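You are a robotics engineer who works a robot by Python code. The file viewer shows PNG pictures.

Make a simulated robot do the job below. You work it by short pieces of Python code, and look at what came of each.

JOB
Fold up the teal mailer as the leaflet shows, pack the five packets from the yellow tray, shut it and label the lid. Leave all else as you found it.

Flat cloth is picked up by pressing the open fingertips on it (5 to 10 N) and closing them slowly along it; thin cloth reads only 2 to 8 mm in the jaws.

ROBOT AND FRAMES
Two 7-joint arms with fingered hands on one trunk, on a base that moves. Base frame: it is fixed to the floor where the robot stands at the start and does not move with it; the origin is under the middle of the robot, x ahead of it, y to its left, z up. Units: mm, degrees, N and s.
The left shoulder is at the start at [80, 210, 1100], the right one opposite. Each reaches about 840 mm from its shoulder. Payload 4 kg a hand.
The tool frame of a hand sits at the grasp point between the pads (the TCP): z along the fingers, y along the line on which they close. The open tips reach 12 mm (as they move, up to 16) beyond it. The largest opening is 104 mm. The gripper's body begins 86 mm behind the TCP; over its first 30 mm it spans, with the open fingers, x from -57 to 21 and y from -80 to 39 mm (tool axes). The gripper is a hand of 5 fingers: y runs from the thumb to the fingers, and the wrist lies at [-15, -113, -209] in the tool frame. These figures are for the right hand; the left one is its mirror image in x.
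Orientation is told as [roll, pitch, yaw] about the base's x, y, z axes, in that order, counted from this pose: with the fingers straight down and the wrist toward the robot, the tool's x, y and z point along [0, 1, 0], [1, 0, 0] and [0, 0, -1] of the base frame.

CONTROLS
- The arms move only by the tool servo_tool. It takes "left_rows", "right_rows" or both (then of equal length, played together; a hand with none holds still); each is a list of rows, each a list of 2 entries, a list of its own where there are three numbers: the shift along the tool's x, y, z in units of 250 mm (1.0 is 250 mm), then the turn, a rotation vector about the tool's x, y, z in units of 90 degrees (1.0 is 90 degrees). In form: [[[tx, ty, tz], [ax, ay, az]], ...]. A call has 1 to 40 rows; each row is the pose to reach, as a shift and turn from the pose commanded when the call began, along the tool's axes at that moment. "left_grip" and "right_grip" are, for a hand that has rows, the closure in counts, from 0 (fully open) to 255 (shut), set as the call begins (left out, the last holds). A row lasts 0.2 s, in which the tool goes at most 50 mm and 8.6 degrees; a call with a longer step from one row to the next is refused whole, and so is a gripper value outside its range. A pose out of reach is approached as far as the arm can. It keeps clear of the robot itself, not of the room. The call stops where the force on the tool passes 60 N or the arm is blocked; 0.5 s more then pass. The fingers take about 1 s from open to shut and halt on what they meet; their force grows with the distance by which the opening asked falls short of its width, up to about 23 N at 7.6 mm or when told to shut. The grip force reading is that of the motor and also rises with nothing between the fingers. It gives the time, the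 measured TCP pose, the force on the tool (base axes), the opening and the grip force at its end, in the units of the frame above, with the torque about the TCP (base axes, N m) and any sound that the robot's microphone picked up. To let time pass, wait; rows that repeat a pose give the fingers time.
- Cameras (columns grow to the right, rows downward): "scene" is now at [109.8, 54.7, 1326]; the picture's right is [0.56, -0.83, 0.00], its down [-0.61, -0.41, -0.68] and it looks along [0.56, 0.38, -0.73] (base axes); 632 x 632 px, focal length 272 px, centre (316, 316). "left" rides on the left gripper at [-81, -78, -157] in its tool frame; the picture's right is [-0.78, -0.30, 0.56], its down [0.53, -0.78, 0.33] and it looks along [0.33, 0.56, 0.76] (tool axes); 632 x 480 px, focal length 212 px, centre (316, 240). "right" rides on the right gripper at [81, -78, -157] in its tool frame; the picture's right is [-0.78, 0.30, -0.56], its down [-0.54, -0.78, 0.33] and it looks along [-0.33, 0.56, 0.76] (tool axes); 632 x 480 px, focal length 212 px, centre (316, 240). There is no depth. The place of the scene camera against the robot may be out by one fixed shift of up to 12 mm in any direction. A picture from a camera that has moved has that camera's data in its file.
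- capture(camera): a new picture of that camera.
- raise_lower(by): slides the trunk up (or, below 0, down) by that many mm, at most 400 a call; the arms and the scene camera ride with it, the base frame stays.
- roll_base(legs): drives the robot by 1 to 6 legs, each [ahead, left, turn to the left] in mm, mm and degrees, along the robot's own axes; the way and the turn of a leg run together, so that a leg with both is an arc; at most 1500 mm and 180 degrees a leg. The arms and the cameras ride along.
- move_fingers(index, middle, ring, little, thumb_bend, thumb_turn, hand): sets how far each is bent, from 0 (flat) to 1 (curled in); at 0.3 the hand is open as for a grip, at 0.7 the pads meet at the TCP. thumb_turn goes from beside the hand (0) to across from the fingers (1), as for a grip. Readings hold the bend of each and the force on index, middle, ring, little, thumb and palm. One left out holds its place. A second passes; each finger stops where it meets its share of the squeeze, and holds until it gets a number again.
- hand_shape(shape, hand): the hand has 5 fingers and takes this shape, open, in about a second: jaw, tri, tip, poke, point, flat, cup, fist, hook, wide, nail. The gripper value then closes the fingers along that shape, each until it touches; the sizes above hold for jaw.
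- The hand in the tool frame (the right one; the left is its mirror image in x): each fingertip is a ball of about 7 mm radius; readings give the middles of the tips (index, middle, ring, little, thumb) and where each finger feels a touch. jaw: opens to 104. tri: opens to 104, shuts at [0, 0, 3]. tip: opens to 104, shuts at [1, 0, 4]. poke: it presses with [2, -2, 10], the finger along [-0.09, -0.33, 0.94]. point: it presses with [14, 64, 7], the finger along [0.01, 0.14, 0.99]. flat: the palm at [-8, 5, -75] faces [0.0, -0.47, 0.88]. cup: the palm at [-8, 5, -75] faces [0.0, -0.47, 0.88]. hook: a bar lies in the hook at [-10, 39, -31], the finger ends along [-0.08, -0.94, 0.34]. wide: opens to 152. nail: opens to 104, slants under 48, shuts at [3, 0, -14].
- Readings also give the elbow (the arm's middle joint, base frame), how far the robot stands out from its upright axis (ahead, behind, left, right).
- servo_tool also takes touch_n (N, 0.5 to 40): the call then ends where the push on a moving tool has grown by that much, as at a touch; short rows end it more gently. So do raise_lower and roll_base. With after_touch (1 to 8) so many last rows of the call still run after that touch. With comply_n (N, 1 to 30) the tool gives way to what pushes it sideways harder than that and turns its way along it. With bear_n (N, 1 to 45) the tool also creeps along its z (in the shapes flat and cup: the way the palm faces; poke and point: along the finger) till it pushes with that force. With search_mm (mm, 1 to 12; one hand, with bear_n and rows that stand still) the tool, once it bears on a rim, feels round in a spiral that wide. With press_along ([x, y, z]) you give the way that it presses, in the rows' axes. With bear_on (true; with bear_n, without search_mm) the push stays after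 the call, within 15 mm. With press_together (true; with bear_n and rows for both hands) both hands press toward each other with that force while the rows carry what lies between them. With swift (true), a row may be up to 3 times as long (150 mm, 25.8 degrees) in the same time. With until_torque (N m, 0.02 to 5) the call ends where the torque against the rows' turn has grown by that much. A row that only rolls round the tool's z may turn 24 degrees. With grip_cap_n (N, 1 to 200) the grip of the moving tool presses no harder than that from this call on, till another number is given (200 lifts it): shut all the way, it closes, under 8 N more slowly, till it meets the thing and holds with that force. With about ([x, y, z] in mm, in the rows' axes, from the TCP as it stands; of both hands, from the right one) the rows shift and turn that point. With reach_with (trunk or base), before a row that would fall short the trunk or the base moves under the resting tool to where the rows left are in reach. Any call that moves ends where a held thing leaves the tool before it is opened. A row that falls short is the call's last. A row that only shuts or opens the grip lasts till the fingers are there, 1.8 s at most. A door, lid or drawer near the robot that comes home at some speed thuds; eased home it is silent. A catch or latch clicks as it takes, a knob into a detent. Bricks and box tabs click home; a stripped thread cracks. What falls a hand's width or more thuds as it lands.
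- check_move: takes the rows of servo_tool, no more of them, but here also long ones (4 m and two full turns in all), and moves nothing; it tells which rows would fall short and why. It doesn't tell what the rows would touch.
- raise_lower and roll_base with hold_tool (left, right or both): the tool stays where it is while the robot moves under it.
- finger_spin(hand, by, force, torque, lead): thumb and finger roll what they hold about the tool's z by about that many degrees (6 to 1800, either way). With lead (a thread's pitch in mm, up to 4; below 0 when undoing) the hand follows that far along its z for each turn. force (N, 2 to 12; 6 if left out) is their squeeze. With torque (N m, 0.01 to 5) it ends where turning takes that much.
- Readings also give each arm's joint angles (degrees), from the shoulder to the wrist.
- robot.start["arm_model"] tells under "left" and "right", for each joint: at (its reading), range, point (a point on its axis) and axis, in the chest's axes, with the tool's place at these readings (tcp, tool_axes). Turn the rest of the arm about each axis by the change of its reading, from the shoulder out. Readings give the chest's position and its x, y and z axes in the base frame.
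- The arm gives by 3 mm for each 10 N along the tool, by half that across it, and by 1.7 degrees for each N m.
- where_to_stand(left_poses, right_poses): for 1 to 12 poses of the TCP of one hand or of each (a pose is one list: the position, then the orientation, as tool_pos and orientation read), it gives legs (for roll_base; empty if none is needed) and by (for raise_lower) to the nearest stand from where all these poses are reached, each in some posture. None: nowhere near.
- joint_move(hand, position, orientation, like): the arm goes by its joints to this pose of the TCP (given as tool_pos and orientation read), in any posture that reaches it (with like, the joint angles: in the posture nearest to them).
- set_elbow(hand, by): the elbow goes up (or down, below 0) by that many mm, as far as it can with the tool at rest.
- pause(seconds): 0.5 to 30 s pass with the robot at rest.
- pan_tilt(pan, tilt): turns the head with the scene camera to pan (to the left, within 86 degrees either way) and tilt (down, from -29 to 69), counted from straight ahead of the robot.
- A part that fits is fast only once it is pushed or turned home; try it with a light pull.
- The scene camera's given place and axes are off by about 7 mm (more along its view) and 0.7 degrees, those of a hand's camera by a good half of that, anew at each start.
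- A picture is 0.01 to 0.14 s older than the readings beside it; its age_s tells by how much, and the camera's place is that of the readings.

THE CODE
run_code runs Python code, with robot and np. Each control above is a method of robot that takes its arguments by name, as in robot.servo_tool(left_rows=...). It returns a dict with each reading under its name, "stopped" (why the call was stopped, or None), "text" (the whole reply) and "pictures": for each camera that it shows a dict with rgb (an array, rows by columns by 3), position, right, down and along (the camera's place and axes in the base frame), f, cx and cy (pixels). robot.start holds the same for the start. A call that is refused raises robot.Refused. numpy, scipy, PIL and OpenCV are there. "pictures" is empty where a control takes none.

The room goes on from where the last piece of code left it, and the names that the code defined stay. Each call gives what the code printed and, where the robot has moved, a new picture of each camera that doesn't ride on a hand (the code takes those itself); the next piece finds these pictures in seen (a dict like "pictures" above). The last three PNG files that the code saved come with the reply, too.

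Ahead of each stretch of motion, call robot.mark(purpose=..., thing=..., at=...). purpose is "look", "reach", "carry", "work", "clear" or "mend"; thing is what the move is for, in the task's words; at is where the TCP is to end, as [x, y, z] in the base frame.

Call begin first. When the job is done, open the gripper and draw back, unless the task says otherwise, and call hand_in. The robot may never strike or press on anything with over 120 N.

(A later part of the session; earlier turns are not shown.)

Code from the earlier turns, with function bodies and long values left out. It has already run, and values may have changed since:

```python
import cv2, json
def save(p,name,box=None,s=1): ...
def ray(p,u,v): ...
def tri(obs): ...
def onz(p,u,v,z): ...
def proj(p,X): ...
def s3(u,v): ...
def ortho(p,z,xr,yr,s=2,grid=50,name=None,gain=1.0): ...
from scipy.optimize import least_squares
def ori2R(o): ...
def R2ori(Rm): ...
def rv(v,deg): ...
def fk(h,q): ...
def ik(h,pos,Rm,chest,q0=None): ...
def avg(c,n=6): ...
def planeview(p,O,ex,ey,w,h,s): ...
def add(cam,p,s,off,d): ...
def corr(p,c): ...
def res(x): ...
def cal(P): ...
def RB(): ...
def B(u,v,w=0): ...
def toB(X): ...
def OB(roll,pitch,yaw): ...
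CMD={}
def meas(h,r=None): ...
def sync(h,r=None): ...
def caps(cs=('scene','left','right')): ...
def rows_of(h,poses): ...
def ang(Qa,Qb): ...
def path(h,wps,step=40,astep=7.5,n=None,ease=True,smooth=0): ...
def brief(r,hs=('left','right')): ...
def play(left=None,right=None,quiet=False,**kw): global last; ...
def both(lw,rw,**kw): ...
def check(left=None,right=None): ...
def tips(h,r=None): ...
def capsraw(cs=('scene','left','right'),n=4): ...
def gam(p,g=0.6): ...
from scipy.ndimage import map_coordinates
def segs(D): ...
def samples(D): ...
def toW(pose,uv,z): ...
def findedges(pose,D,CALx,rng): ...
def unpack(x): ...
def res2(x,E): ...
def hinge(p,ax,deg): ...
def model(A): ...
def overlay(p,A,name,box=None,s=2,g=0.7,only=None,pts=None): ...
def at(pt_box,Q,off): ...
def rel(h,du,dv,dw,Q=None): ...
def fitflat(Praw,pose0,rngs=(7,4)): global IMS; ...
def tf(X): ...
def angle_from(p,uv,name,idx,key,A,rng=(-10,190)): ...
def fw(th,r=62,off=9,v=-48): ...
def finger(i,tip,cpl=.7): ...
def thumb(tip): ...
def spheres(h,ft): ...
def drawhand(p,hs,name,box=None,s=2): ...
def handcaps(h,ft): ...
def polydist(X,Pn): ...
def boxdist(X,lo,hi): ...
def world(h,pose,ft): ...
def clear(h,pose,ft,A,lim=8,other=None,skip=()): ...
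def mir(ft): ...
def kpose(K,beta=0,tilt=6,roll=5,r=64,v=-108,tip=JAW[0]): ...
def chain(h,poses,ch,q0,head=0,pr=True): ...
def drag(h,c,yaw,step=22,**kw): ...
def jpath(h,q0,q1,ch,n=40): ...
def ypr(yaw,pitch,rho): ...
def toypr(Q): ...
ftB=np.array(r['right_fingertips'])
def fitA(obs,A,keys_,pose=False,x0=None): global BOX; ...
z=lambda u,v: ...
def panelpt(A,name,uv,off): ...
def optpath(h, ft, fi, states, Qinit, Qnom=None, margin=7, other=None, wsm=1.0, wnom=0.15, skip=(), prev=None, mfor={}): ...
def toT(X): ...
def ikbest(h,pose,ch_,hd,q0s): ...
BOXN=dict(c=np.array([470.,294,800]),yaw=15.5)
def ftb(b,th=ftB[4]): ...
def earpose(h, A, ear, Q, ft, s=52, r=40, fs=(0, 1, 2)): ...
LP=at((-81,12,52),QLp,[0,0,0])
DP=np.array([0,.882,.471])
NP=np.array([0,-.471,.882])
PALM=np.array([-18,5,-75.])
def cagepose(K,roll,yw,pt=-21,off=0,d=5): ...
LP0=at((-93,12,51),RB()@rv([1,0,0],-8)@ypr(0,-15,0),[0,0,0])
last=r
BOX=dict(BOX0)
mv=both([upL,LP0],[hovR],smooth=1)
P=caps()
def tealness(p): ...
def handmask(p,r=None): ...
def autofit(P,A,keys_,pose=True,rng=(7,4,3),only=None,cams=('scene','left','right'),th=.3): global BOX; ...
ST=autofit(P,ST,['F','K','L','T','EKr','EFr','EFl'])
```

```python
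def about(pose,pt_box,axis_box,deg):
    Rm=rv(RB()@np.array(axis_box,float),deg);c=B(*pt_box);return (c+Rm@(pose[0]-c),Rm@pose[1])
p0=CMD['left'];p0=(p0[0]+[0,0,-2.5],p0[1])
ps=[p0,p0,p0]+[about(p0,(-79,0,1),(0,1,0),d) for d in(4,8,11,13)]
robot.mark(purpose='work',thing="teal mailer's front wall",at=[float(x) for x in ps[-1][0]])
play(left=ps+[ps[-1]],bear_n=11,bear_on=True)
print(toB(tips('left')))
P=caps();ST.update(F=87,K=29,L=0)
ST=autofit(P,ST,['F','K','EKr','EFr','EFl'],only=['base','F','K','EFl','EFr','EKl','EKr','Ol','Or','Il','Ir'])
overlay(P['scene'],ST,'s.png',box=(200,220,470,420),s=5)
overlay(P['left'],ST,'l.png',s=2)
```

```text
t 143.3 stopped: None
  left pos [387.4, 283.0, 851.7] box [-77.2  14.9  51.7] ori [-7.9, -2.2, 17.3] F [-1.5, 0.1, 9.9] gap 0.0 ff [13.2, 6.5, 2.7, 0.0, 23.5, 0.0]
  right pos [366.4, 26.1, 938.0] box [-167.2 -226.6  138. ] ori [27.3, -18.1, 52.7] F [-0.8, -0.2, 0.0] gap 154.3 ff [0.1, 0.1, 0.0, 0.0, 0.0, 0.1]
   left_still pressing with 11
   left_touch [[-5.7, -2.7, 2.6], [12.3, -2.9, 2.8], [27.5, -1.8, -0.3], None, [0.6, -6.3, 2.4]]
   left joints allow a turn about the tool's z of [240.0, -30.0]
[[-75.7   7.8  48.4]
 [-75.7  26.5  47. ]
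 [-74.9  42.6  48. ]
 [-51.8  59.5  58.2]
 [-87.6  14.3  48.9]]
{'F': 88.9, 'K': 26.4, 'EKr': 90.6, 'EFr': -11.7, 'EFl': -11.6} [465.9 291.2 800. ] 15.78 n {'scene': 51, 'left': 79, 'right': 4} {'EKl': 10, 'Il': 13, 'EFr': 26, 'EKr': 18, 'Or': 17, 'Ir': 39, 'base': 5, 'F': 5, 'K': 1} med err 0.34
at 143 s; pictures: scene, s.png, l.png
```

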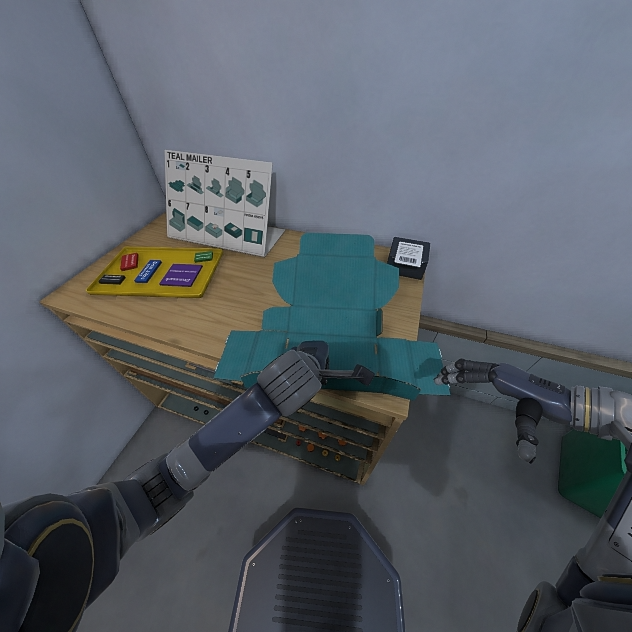

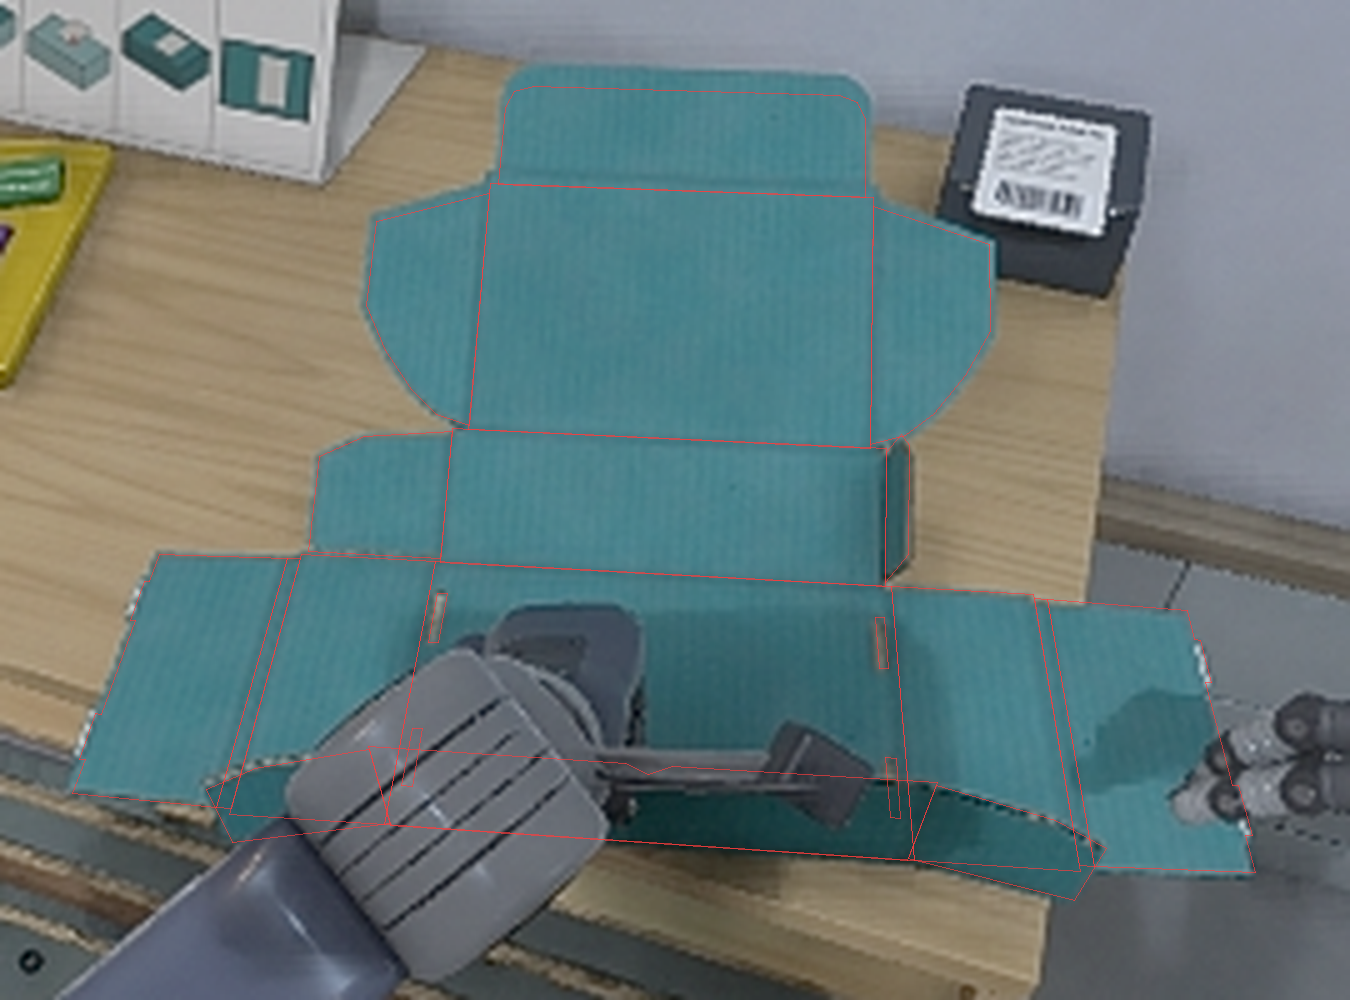

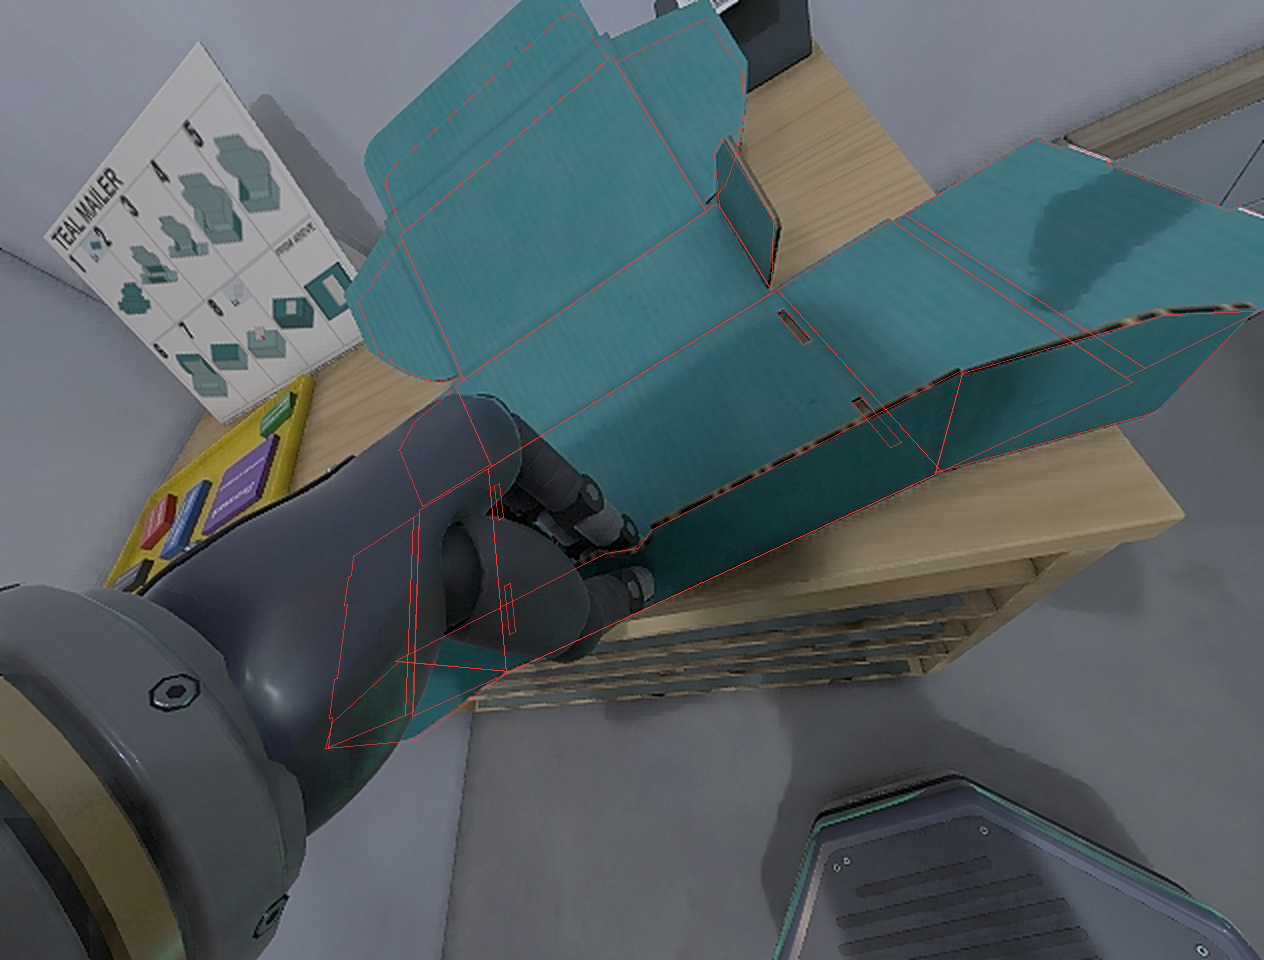

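```python
ST.update(L=6,T=-2)
othL=('left',meas('left'),np.array(last['left_fingertips']))
efr=[];Es=[]
for E,yw,pt,s,fs in[(-36,42,-24,52,(2,)),(-15,42,-24,52,(2,)),(10,46,-24,53,(2,)),(35,52,-24,56,(2,)),(60,60,-24,42,(0,)),(85,68,-24,47,(0,)),(110,74,-22,50,(0,)),(135,76,-20,53,(0,)),(147,76,-18,54,(0,)),(158,76,-16,55,(0,))]:
    A=dict(ST,EFr=E);p_,i=earpose('right',A,'EFr',RB()@ypr(yw,pt,0),ftB,s=s,fs=fs,r=44);efr.append(p_)
    print(E,i,toB(p_[0]),clear('right',p_,ftB,dict(A,EFr=max(E,-12)),lim=6,other=othL))
via=(efr[0][0]+RB()@np.array([-8,-16,48.]),RB()@ypr(46,-24,8))
pa=path('right',[via,efr[0]],ease=False)
for p_ in pa: print(toB(p_[0]),clear('right',p_,ftB,ST,lim=12,other=othL))
ps=path('right',[via]+efr,step=24,astep=6);print(len(ps));check(right=ps)
```

```text
-36 2 [-176.5 -174.6   20.9] []
-15 2 [-160.7 -185.4   21.2] [(-3, 'f3.2', 'EFr'), (3, 'f2.2', 'EFr')]
10 2 [-136.9 -195.1   21.7] [(0, 'f2.2', 'EFr'), (0, 'f3.2', 'EFr')]
35 2 [-110.2 -198.    22.1] [(0, 'f2.2', 'EFr'), (5, 'f1.2', 'EFr')]
60 0 [ -69.  -199.5   25. ] [(-1, 'f2.2', 'EFr'), (0, 'f0.2', 'EFr'), (0, 'f1.2', 'EFr'), (5, 'f1.1', 'EFr')]
85 0 [ -48.  -186.2   25.2] [(0, 'f0.2', 'EFr'), (5, 'f1.2', 'EFr'), (6, 'f0.1', 'EFr')]
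110 0 [ -38.9 -166.4   27.2] [(0, 'f0.2', 'EFr'), (4, 'f0.1', 'EFr')]
135 0 [ -43.6 -145.    29. ] [(0, 'f0.2', 'EFr'), (1, 'f0.1', 'EFr')]
147 0 [ -50.8 -136.4   30.9] [(0, 'f0.1', 'EFr'), (0, 'f0.2', 'EFr')]
158 0 [ -58.9 -129.7   32.7] [(-1, 'f0.1', 'EFr'), (0, 'f0.2', 'EFr'), (5, 'f0.0', 'EFr')]
[-171.7 -214.5  110.7] []
[-179.3 -200.4   86.1] []
[-182.7 -186.9   57.8] []
[-176.5 -174.6   20.9] []
16
every row is in reach
right fingertips at the last pose, as now bent (base frame): [[434.0, 205.0, 847.0], [451.0, 206.0, 847.0], [467.0, 207.0, 849.0], [484.0, 199.0, 869.0], [337.0, 80.0, 906.0]]
at 143 s; pictures: scene
```

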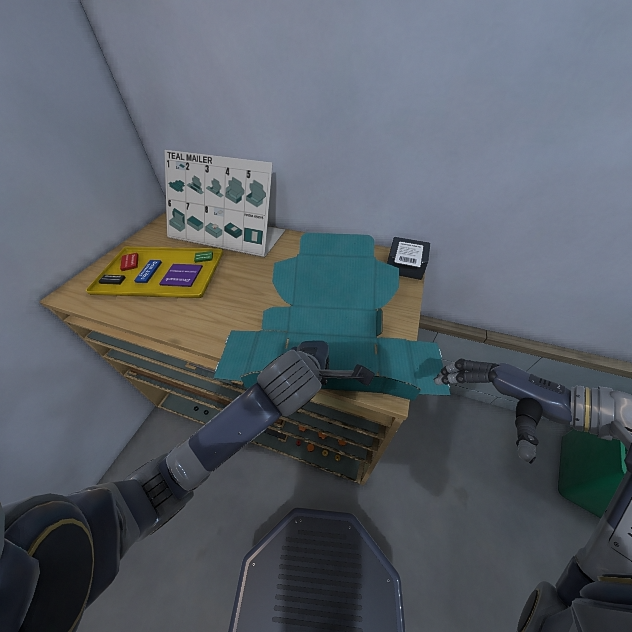

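```python
robot.mark(purpose='work',thing="teal mailer's right front ear",at=[float(x) for x in efr[-1][0]])
play(right=path('right',[via]+efr[:-2],step=22,astep=6))
P=caps();ST.update(EFr=135)
ST=autofit(P,ST,['F','K'],only=['base','F','K','EFl','EKl','EKr','Ol','Or','Il','Ir'])
overlay(P['scene'],ST,'s.png',box=(200,220,470,420),s=5)
overlay(P['left'],ST,'l.png',s=2)
```

```text
t 147.0 stopped: None
  left pos [387.3, 283.1, 851.3] box [-77.8  13.6  51.3] ori [-8.0, -2.1, 17.2] F [-1.3, 0.8, 11.5] gap 0.0 ff [13.3, 7.0, 3.9, 0.0, 24.5, 0.0]
  right pos [459.8, 138.1, 829.6] box [ -47.5 -145.7   29.6] ori [-0.3, -20.1, 91.8] F [1.2, -0.7, 0.7] gap 154.3 ff [0.8, 0.0, 0.0, 0.0, 0.1, 0.0]
   left_still pressing with 11
   left_touch [[-5.1, -3.9, 3.3], [11.3, -3.7, 2.6], [27.4, -3.4, 0.2], None, [0.0, -6.0, 2.2]]
   right_touch [[10.1, 63.5, 8.4], None, None, None, None]
   right joints allow a turn about the tool's z of [140.0, -130.0]
{'F': 88.9, 'K': 27.3} [465.6 291.5 800. ] 16.19 n {'scene': 33, 'left': 15, 'right': 30} {'EKl': 12, 'Il': 16, 'EKr': 11, 'Or': 14, 'Ir': 12, 'base': 6, 'F': 6, 'Ol': 1} med err 0.76
at 147 s; pictures: scene, s.png, l.png
```

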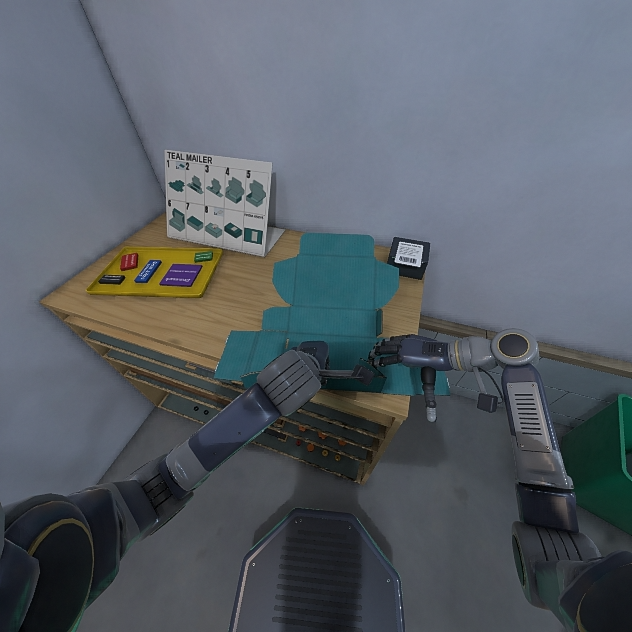

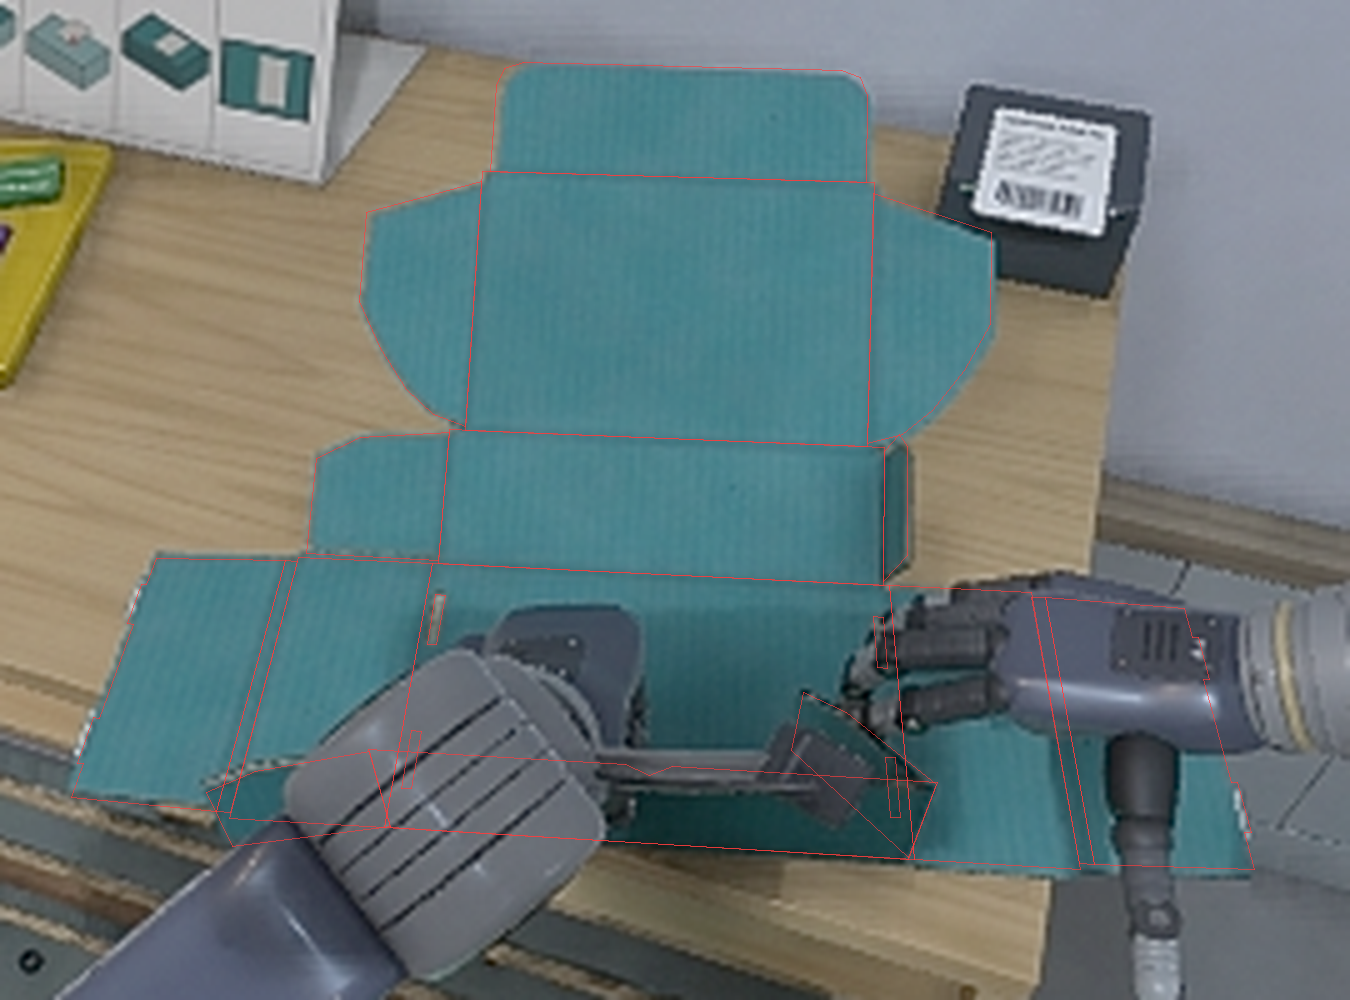

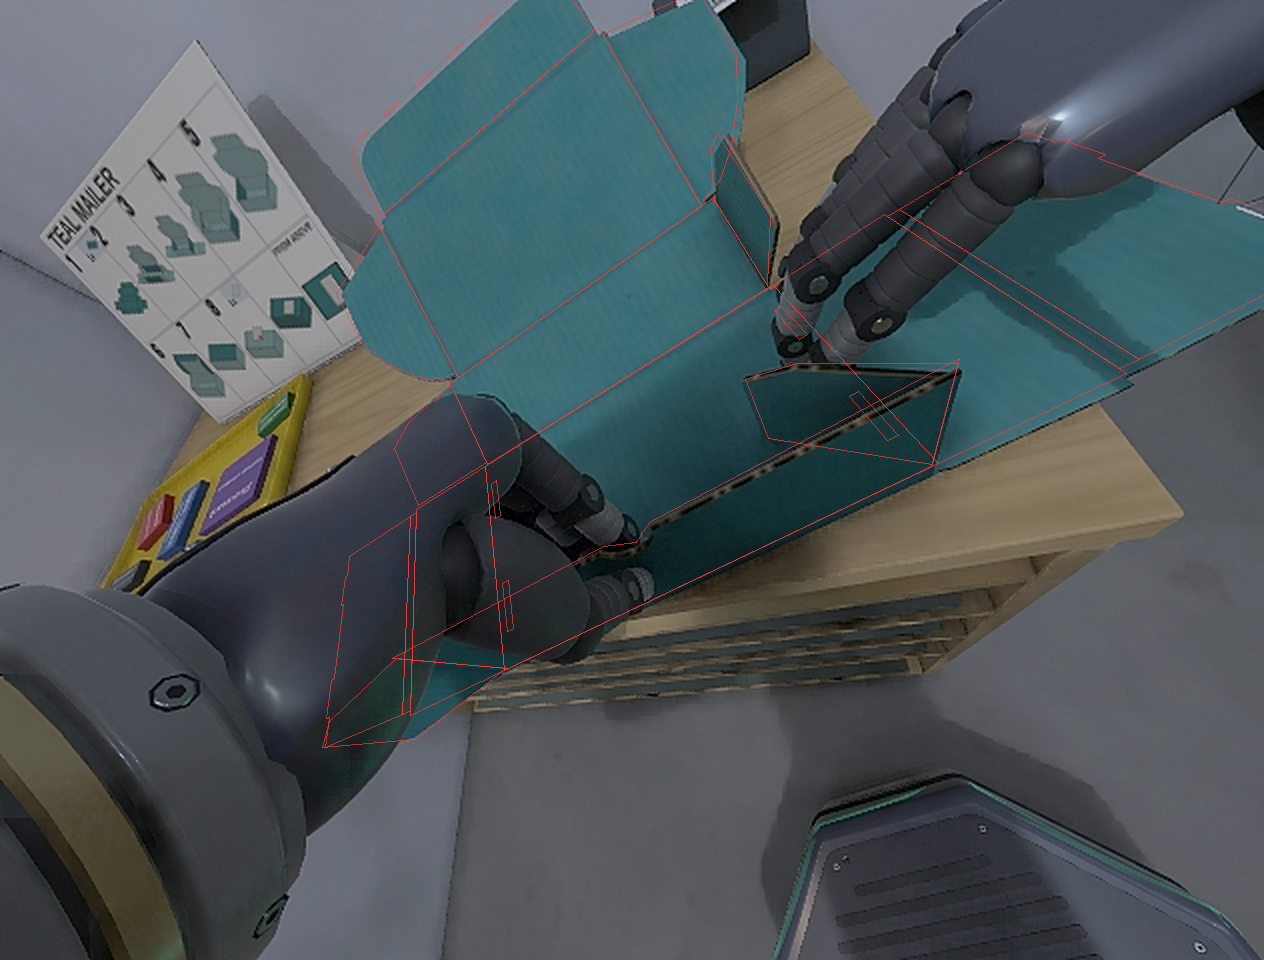

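```python
BOX=dict(c=np.array([465.9,291.2,800]),yaw=15.78);ST['K']=27
e163,_=earpose('right',dict(ST,EFr=163),'EFr',RB()@ypr(76,-15,0),ftB,s=55,fs=(0,),r=44)
play(right=[efr[-2],efr[-1],e163],touch_n=4)
P=caps();ST.update(EFr=163)
overlay(P['left'],ST,'l.png',box=(250,100,550,300),s=4)
```

```text
t 148.5 stopped: None
  left pos [388.9, 282.0, 851.8] box [-76.6  12.1  51.8] ori [-8.0, -2.1, 17.1] F [-1.1, -0.8, 11.6] gap 0.0 ff [10.6, 8.3, 4.4, 0.0, 23.8, 0.0]
  right pos [436.8, 147.7, 833.9] box [ -67.  -130.2   33.9] ori [-0.1, -15.2, 91.6] F [0.9, -0.6, 0.3] gap 154.5 ff [1.0, 0.1, 0.2, 0.1, 0.0, 0.0]
   left_still pressing with 11
   left_touch [[-5.4, -2.7, 2.6], [13.1, -3.4, 3.2], [27.8, -3.5, 0.0], None, [0.4, -6.0, 2.1]]
   right_touch [[15.3, 51.9, -21.6], None, None, None, None]
   right joints allow a turn about the tool's z of [130.0, -150.0]
at 149 s; pictures: scene, l.png
```

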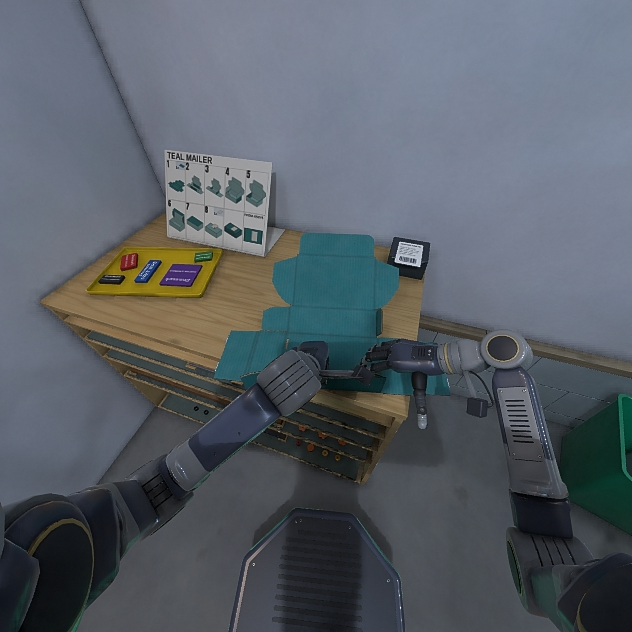

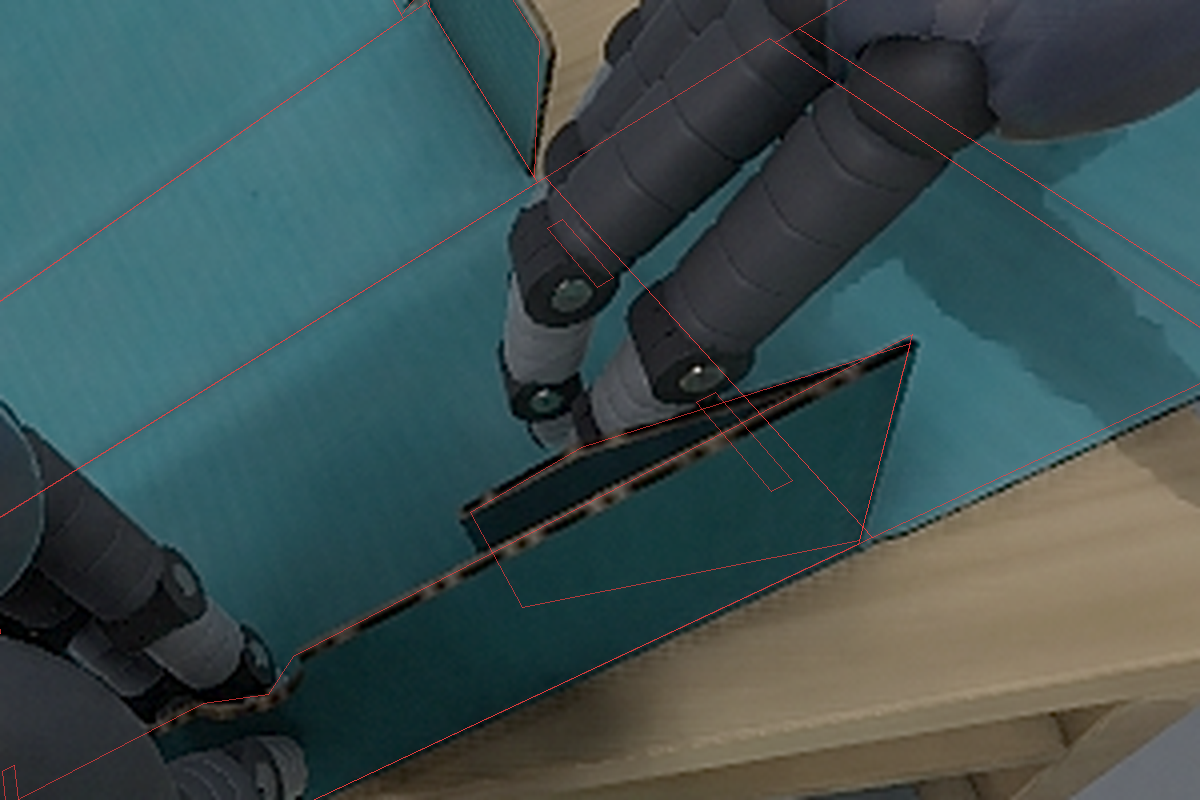

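```python
A1=dict(ST,EFr=80)
def cagepose(K,roll,yw,pt=-21,off=0,d=5,dx=-25):
    A=dict(A1,K=K,EKr=90)
    Q=RB()@rv([0,1,0],roll)@ypr(yw,pt,0);c=panelpt(A,'EKr',(79+66.5,-(121+54)),0)
    return at(c,Q,PALM+[dx,0,0]+DP*(d+4)+NP*off),A
cg=[];cgA=[]
for K,ro,yw,off in[(27,44,72,20),(27,44,72,0),(43,34,74,0),(58,25,76,0),(71,16,78,0),(81,8,80,1),(90,0,80,3)]:
    p_,A=cagepose(K,ro,yw,off=off);cg.append(p_);cgA.append(A)
    print(K,toB(p_[0]),'tip',toB(p_[0]+p_[1]@ftB[1]),clear('right',p_,ftB,A,lim=8,other=othL))
w1=at((-36,-84,68),RB()@rv([0,1,0],6)@ypr(76,-17,0),ftB[0])
w2=at((-8,-76,92),RB()@rv([0,1,0],18)@ypr(75,-19,0),ftB[0])
w3=(cg[0][0]+RB()@np.array([-22,-4,12.]),RB()@rv([0,1,0],36)@ypr(73,-21,0))
ps=path('right',[w1,w2,w3,cg[0]],step=28,smooth=1)
for p_ in ps: print(toB(p_[0]),clear('right',p_,ftB,A1,lim=12,other=othL))
check(right=path('right',[w1,w2,w3]+cg,step=28))
```

```text
27 [ 52.5 -92.7  67.8] tip [ 84.9 -43.2  61.1] []
27 [ 38.2 -95.1  54. ] tip [ 70.6 -45.6  47.3] [(-3, 'palm', 'EKr'), (2, 'f3.0', 'EKr')]
43 [ 20.  -96.4  48.3] tip [ 51.7 -45.9  48.4] [(-3, 'palm', 'EKr'), (2, 'f3.0', 'EKr')]
58 [  3.7 -97.7  38.2] tip [ 33.3 -46.4  44. ] [(-3, 'palm', 'EKr'), (2, 'f3.0', 'EKr')]
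71 [ -7.7 -99.1  24.3] tip [ 19.  -46.9  35.2] [(-4, 'palm', 'EKr'), (2, 'f3.0', 'EKr')]
81 [ -13.3 -100.3   11.7] tip [  9.8 -47.4  26.4] [(-3, 'palm', 'EKr'), (2, 'f3.0', 'EKr')]
90 [ -15.  -100.1   -0.2] tip [  5.8 -47.2  17.5] [(-1, 'palm', 'EKr'), (4, 'f3.0', 'EKr'), (4, 'palm', 'EFr')]
[ -54.2 -133.1   43.9] []
[ -41.9 -136.5   57.5] []
[ -27.6 -133.6   70.3] []
[ -11.6 -125.    77.6] []
[   6.5 -113.2   79.6] []
[  25.3 -102.    77.9] []
[ 41.3 -95.4  73.2] []
[ 52.5 -92.7  67.8] []
every row is in reach
right fingertips at the last pose, as now bent (base frame): [[465.0, 243.0, 819.0], [481.0, 246.0, 818.0], [497.0, 248.0, 822.0], [515.0, 239.0, 840.0], [377.0, 107.0, 867.0]]
at 149 s; pictures: scene
```

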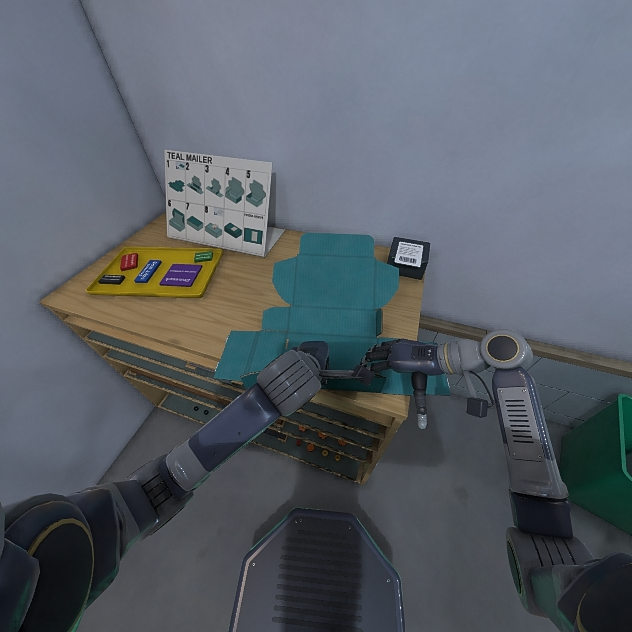

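```python
robot.mark(purpose='reach',thing="teal mailer's right back ear",at=[float(x) for x in cg[1][0]])
play(right=ps)
P=caps();ST.update(EFr=80)
ST=autofit(P,ST,['F','K','L','EFr'],pose=False)
overlay(P['scene'],ST,'s.png',box=(200,220,520,460),s=4)
overlay(P['left'],ST,'l.png',box=(250,0,632,300),s=3.4)
overlay(P['right'],ST,'r.png',s=2)
```

```text
t 150.7 stopped: None
  left pos [389.0, 282.1, 851.8] box [-76.5  12.2  51.8] ori [-8.1, -2.2, 17.2] F [0.2, -1.1, 10.7] gap 0.0 ff [10.7, 9.5, 4.3, 0.1, 24.1, 0.0]
  right pos [536.7, 215.4, 869.7] box [ 47.5 -92.2  69.7] ori [41.2, -3.5, 78.7] F [-0.1, 0.2, 0.3] gap 154.5 ff [0.1, 0.0, 0.0, 0.1, 0.1, 0.0]
   left_still pressing with 11
   left_touch [[-5.2, -3.6, 3.0], [12.4, -3.4, 2.7], [28.5, -2.3, -0.5], None, [-0.5, -6.6, 1.9]]
   right joints allow a turn about the tool's z of [140.0, -10.0]
{'F': 90.6, 'K': 29.3, 'L': 2.0, 'EFr': 150.3} [465.9 291.2 800. ] 15.78 n {'scene': 85, 'left': 29, 'right': 95} {'L': 2, 'T': 40, 'EKl': 14, 'Wl': 39, 'Il': 28, 'EKr': 4, 'Wr': 5, 'Or': 22, 'Ir': 19, 'base': 5, 'F': 22, 'EFr': 9} med err 0.75
at 151 s; pictures: scene, s.png, l.png, r.png
```

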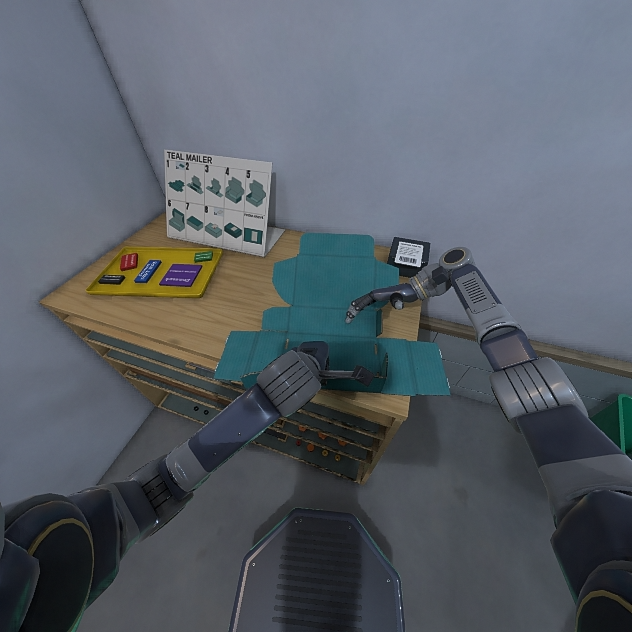

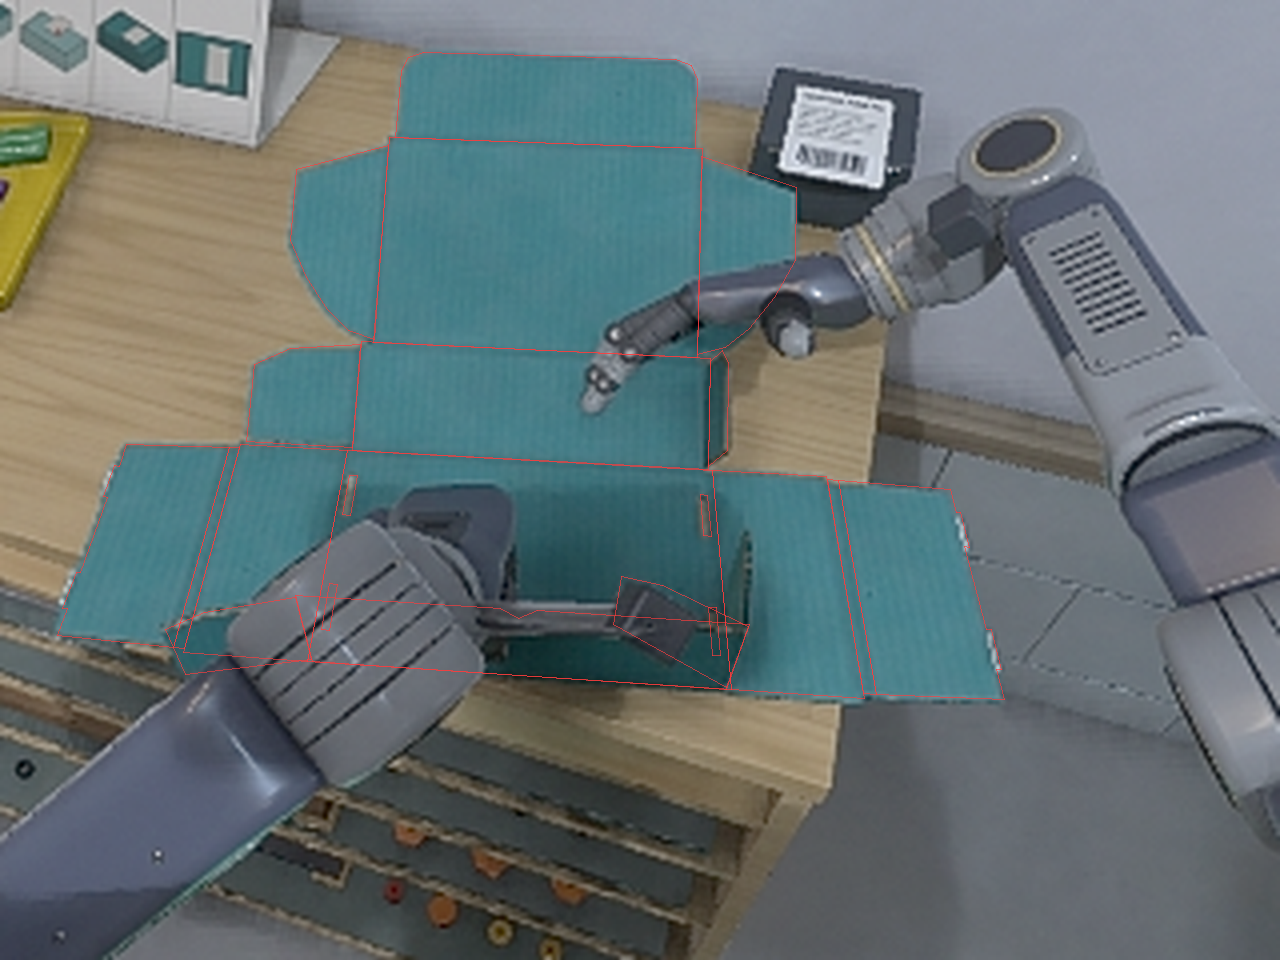

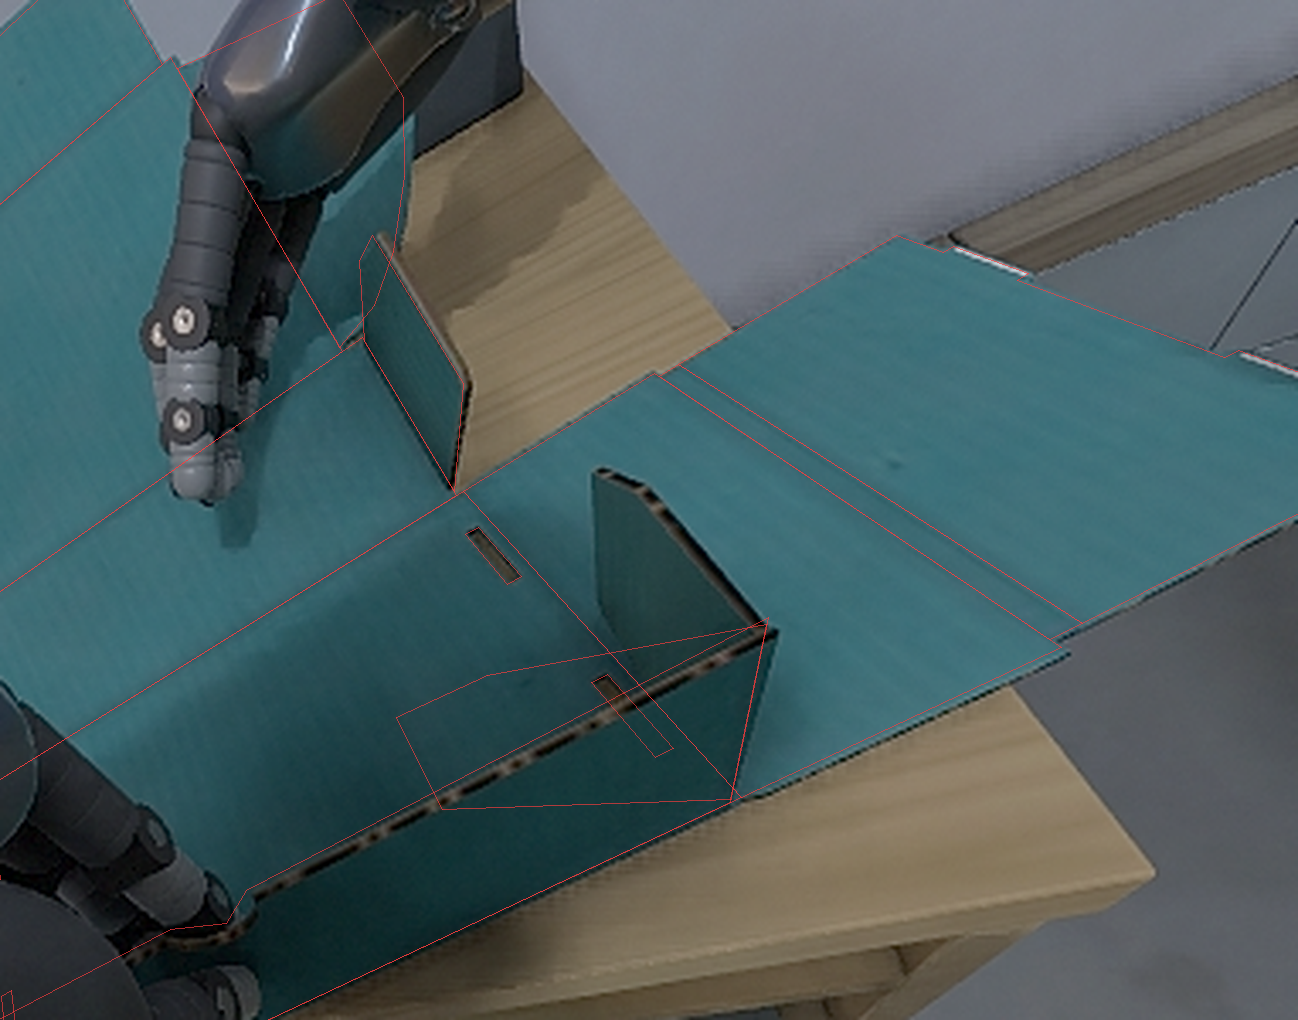

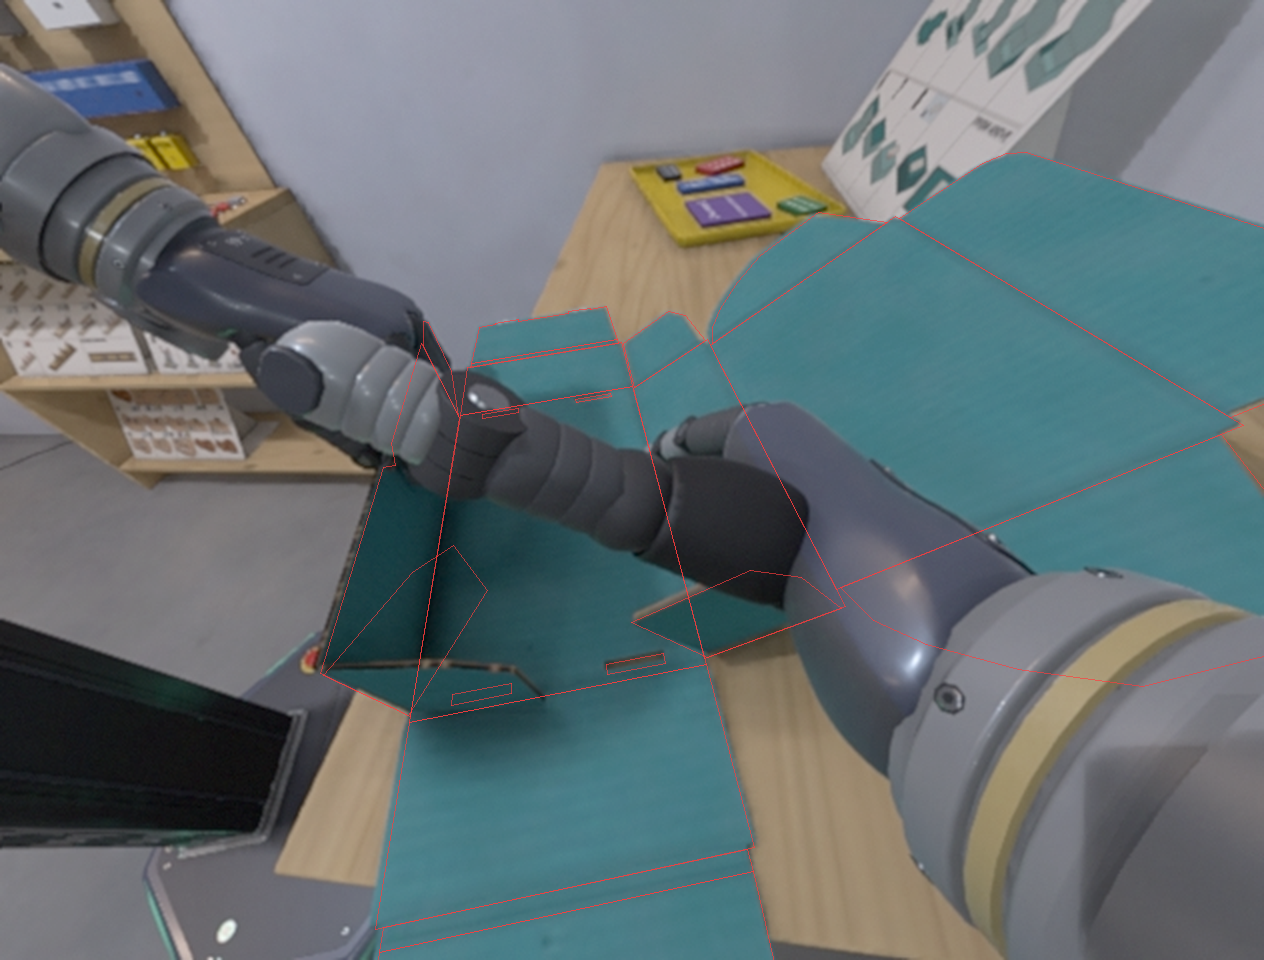

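```python
ST.update(F=89,EFr=82,K=28,L=3,EKr=90)
robot.mark(purpose='work',thing="teal mailer's back wall",at=[float(x) for x in cg[-1][0]])
play(right=path('right',cg[1:5],step=10,astep=5))
P=caps();ST.update(K=71)
ST=autofit(P,ST,['K','L'],pose=False,rng=(12,8,4,3),only=['K','L','T','Wl','Wr','EKl'])
overlay(P['scene'],ST,'s.png',box=(200,160,520,430),s=4)
overlay(P['left'],ST,'l.png',box=(250,0,632,300),s=3.4)
overlay(P['right'],ST,'r.png',s=2)
```

```text
t 153.6 stopped: None
  left pos [388.8, 282.4, 851.8] box [-76.6  12.5  51.8] ori [-8.0, -2.2, 17.3] F [-0.9, 0.2, 10.0] gap 0.0 ff [10.9, 7.8, 4.6, 0.0, 23.2, 0.1]
  right pos [483.3, 192.3, 827.8] box [-10.2 -99.9  27.8] ori [16.1, -16.9, 88.6] F [-0.4, -0.4, 1.8] gap 154.5 ff [0.0, 0.0, 0.0, 0.3, 0.0, 1.9]
   left_still pressing with 11
   left_touch [[-4.8, -3.5, 3.0], [10.0, -3.1, 3.3], [27.3, -1.6, 0.2], None, [0.2, -5.9, 2.5]]
   right_touch [None, None, None, [-50.7, 14.8, -76.1], None]
   right joints allow a turn about the tool's z of [220.0, -110.0]
{'K': 58.8, 'L': -0.3} [465.9 291.2 800. ] 15.78 n {'scene': 53, 'left': 14, 'right': 5} {'L': 1, 'T': 29, 'EKl': 11, 'Wl': 17, 'Wr': 14} med err 0.46
at 154 s; pictures: scene, s.png, l.png, r.png
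```

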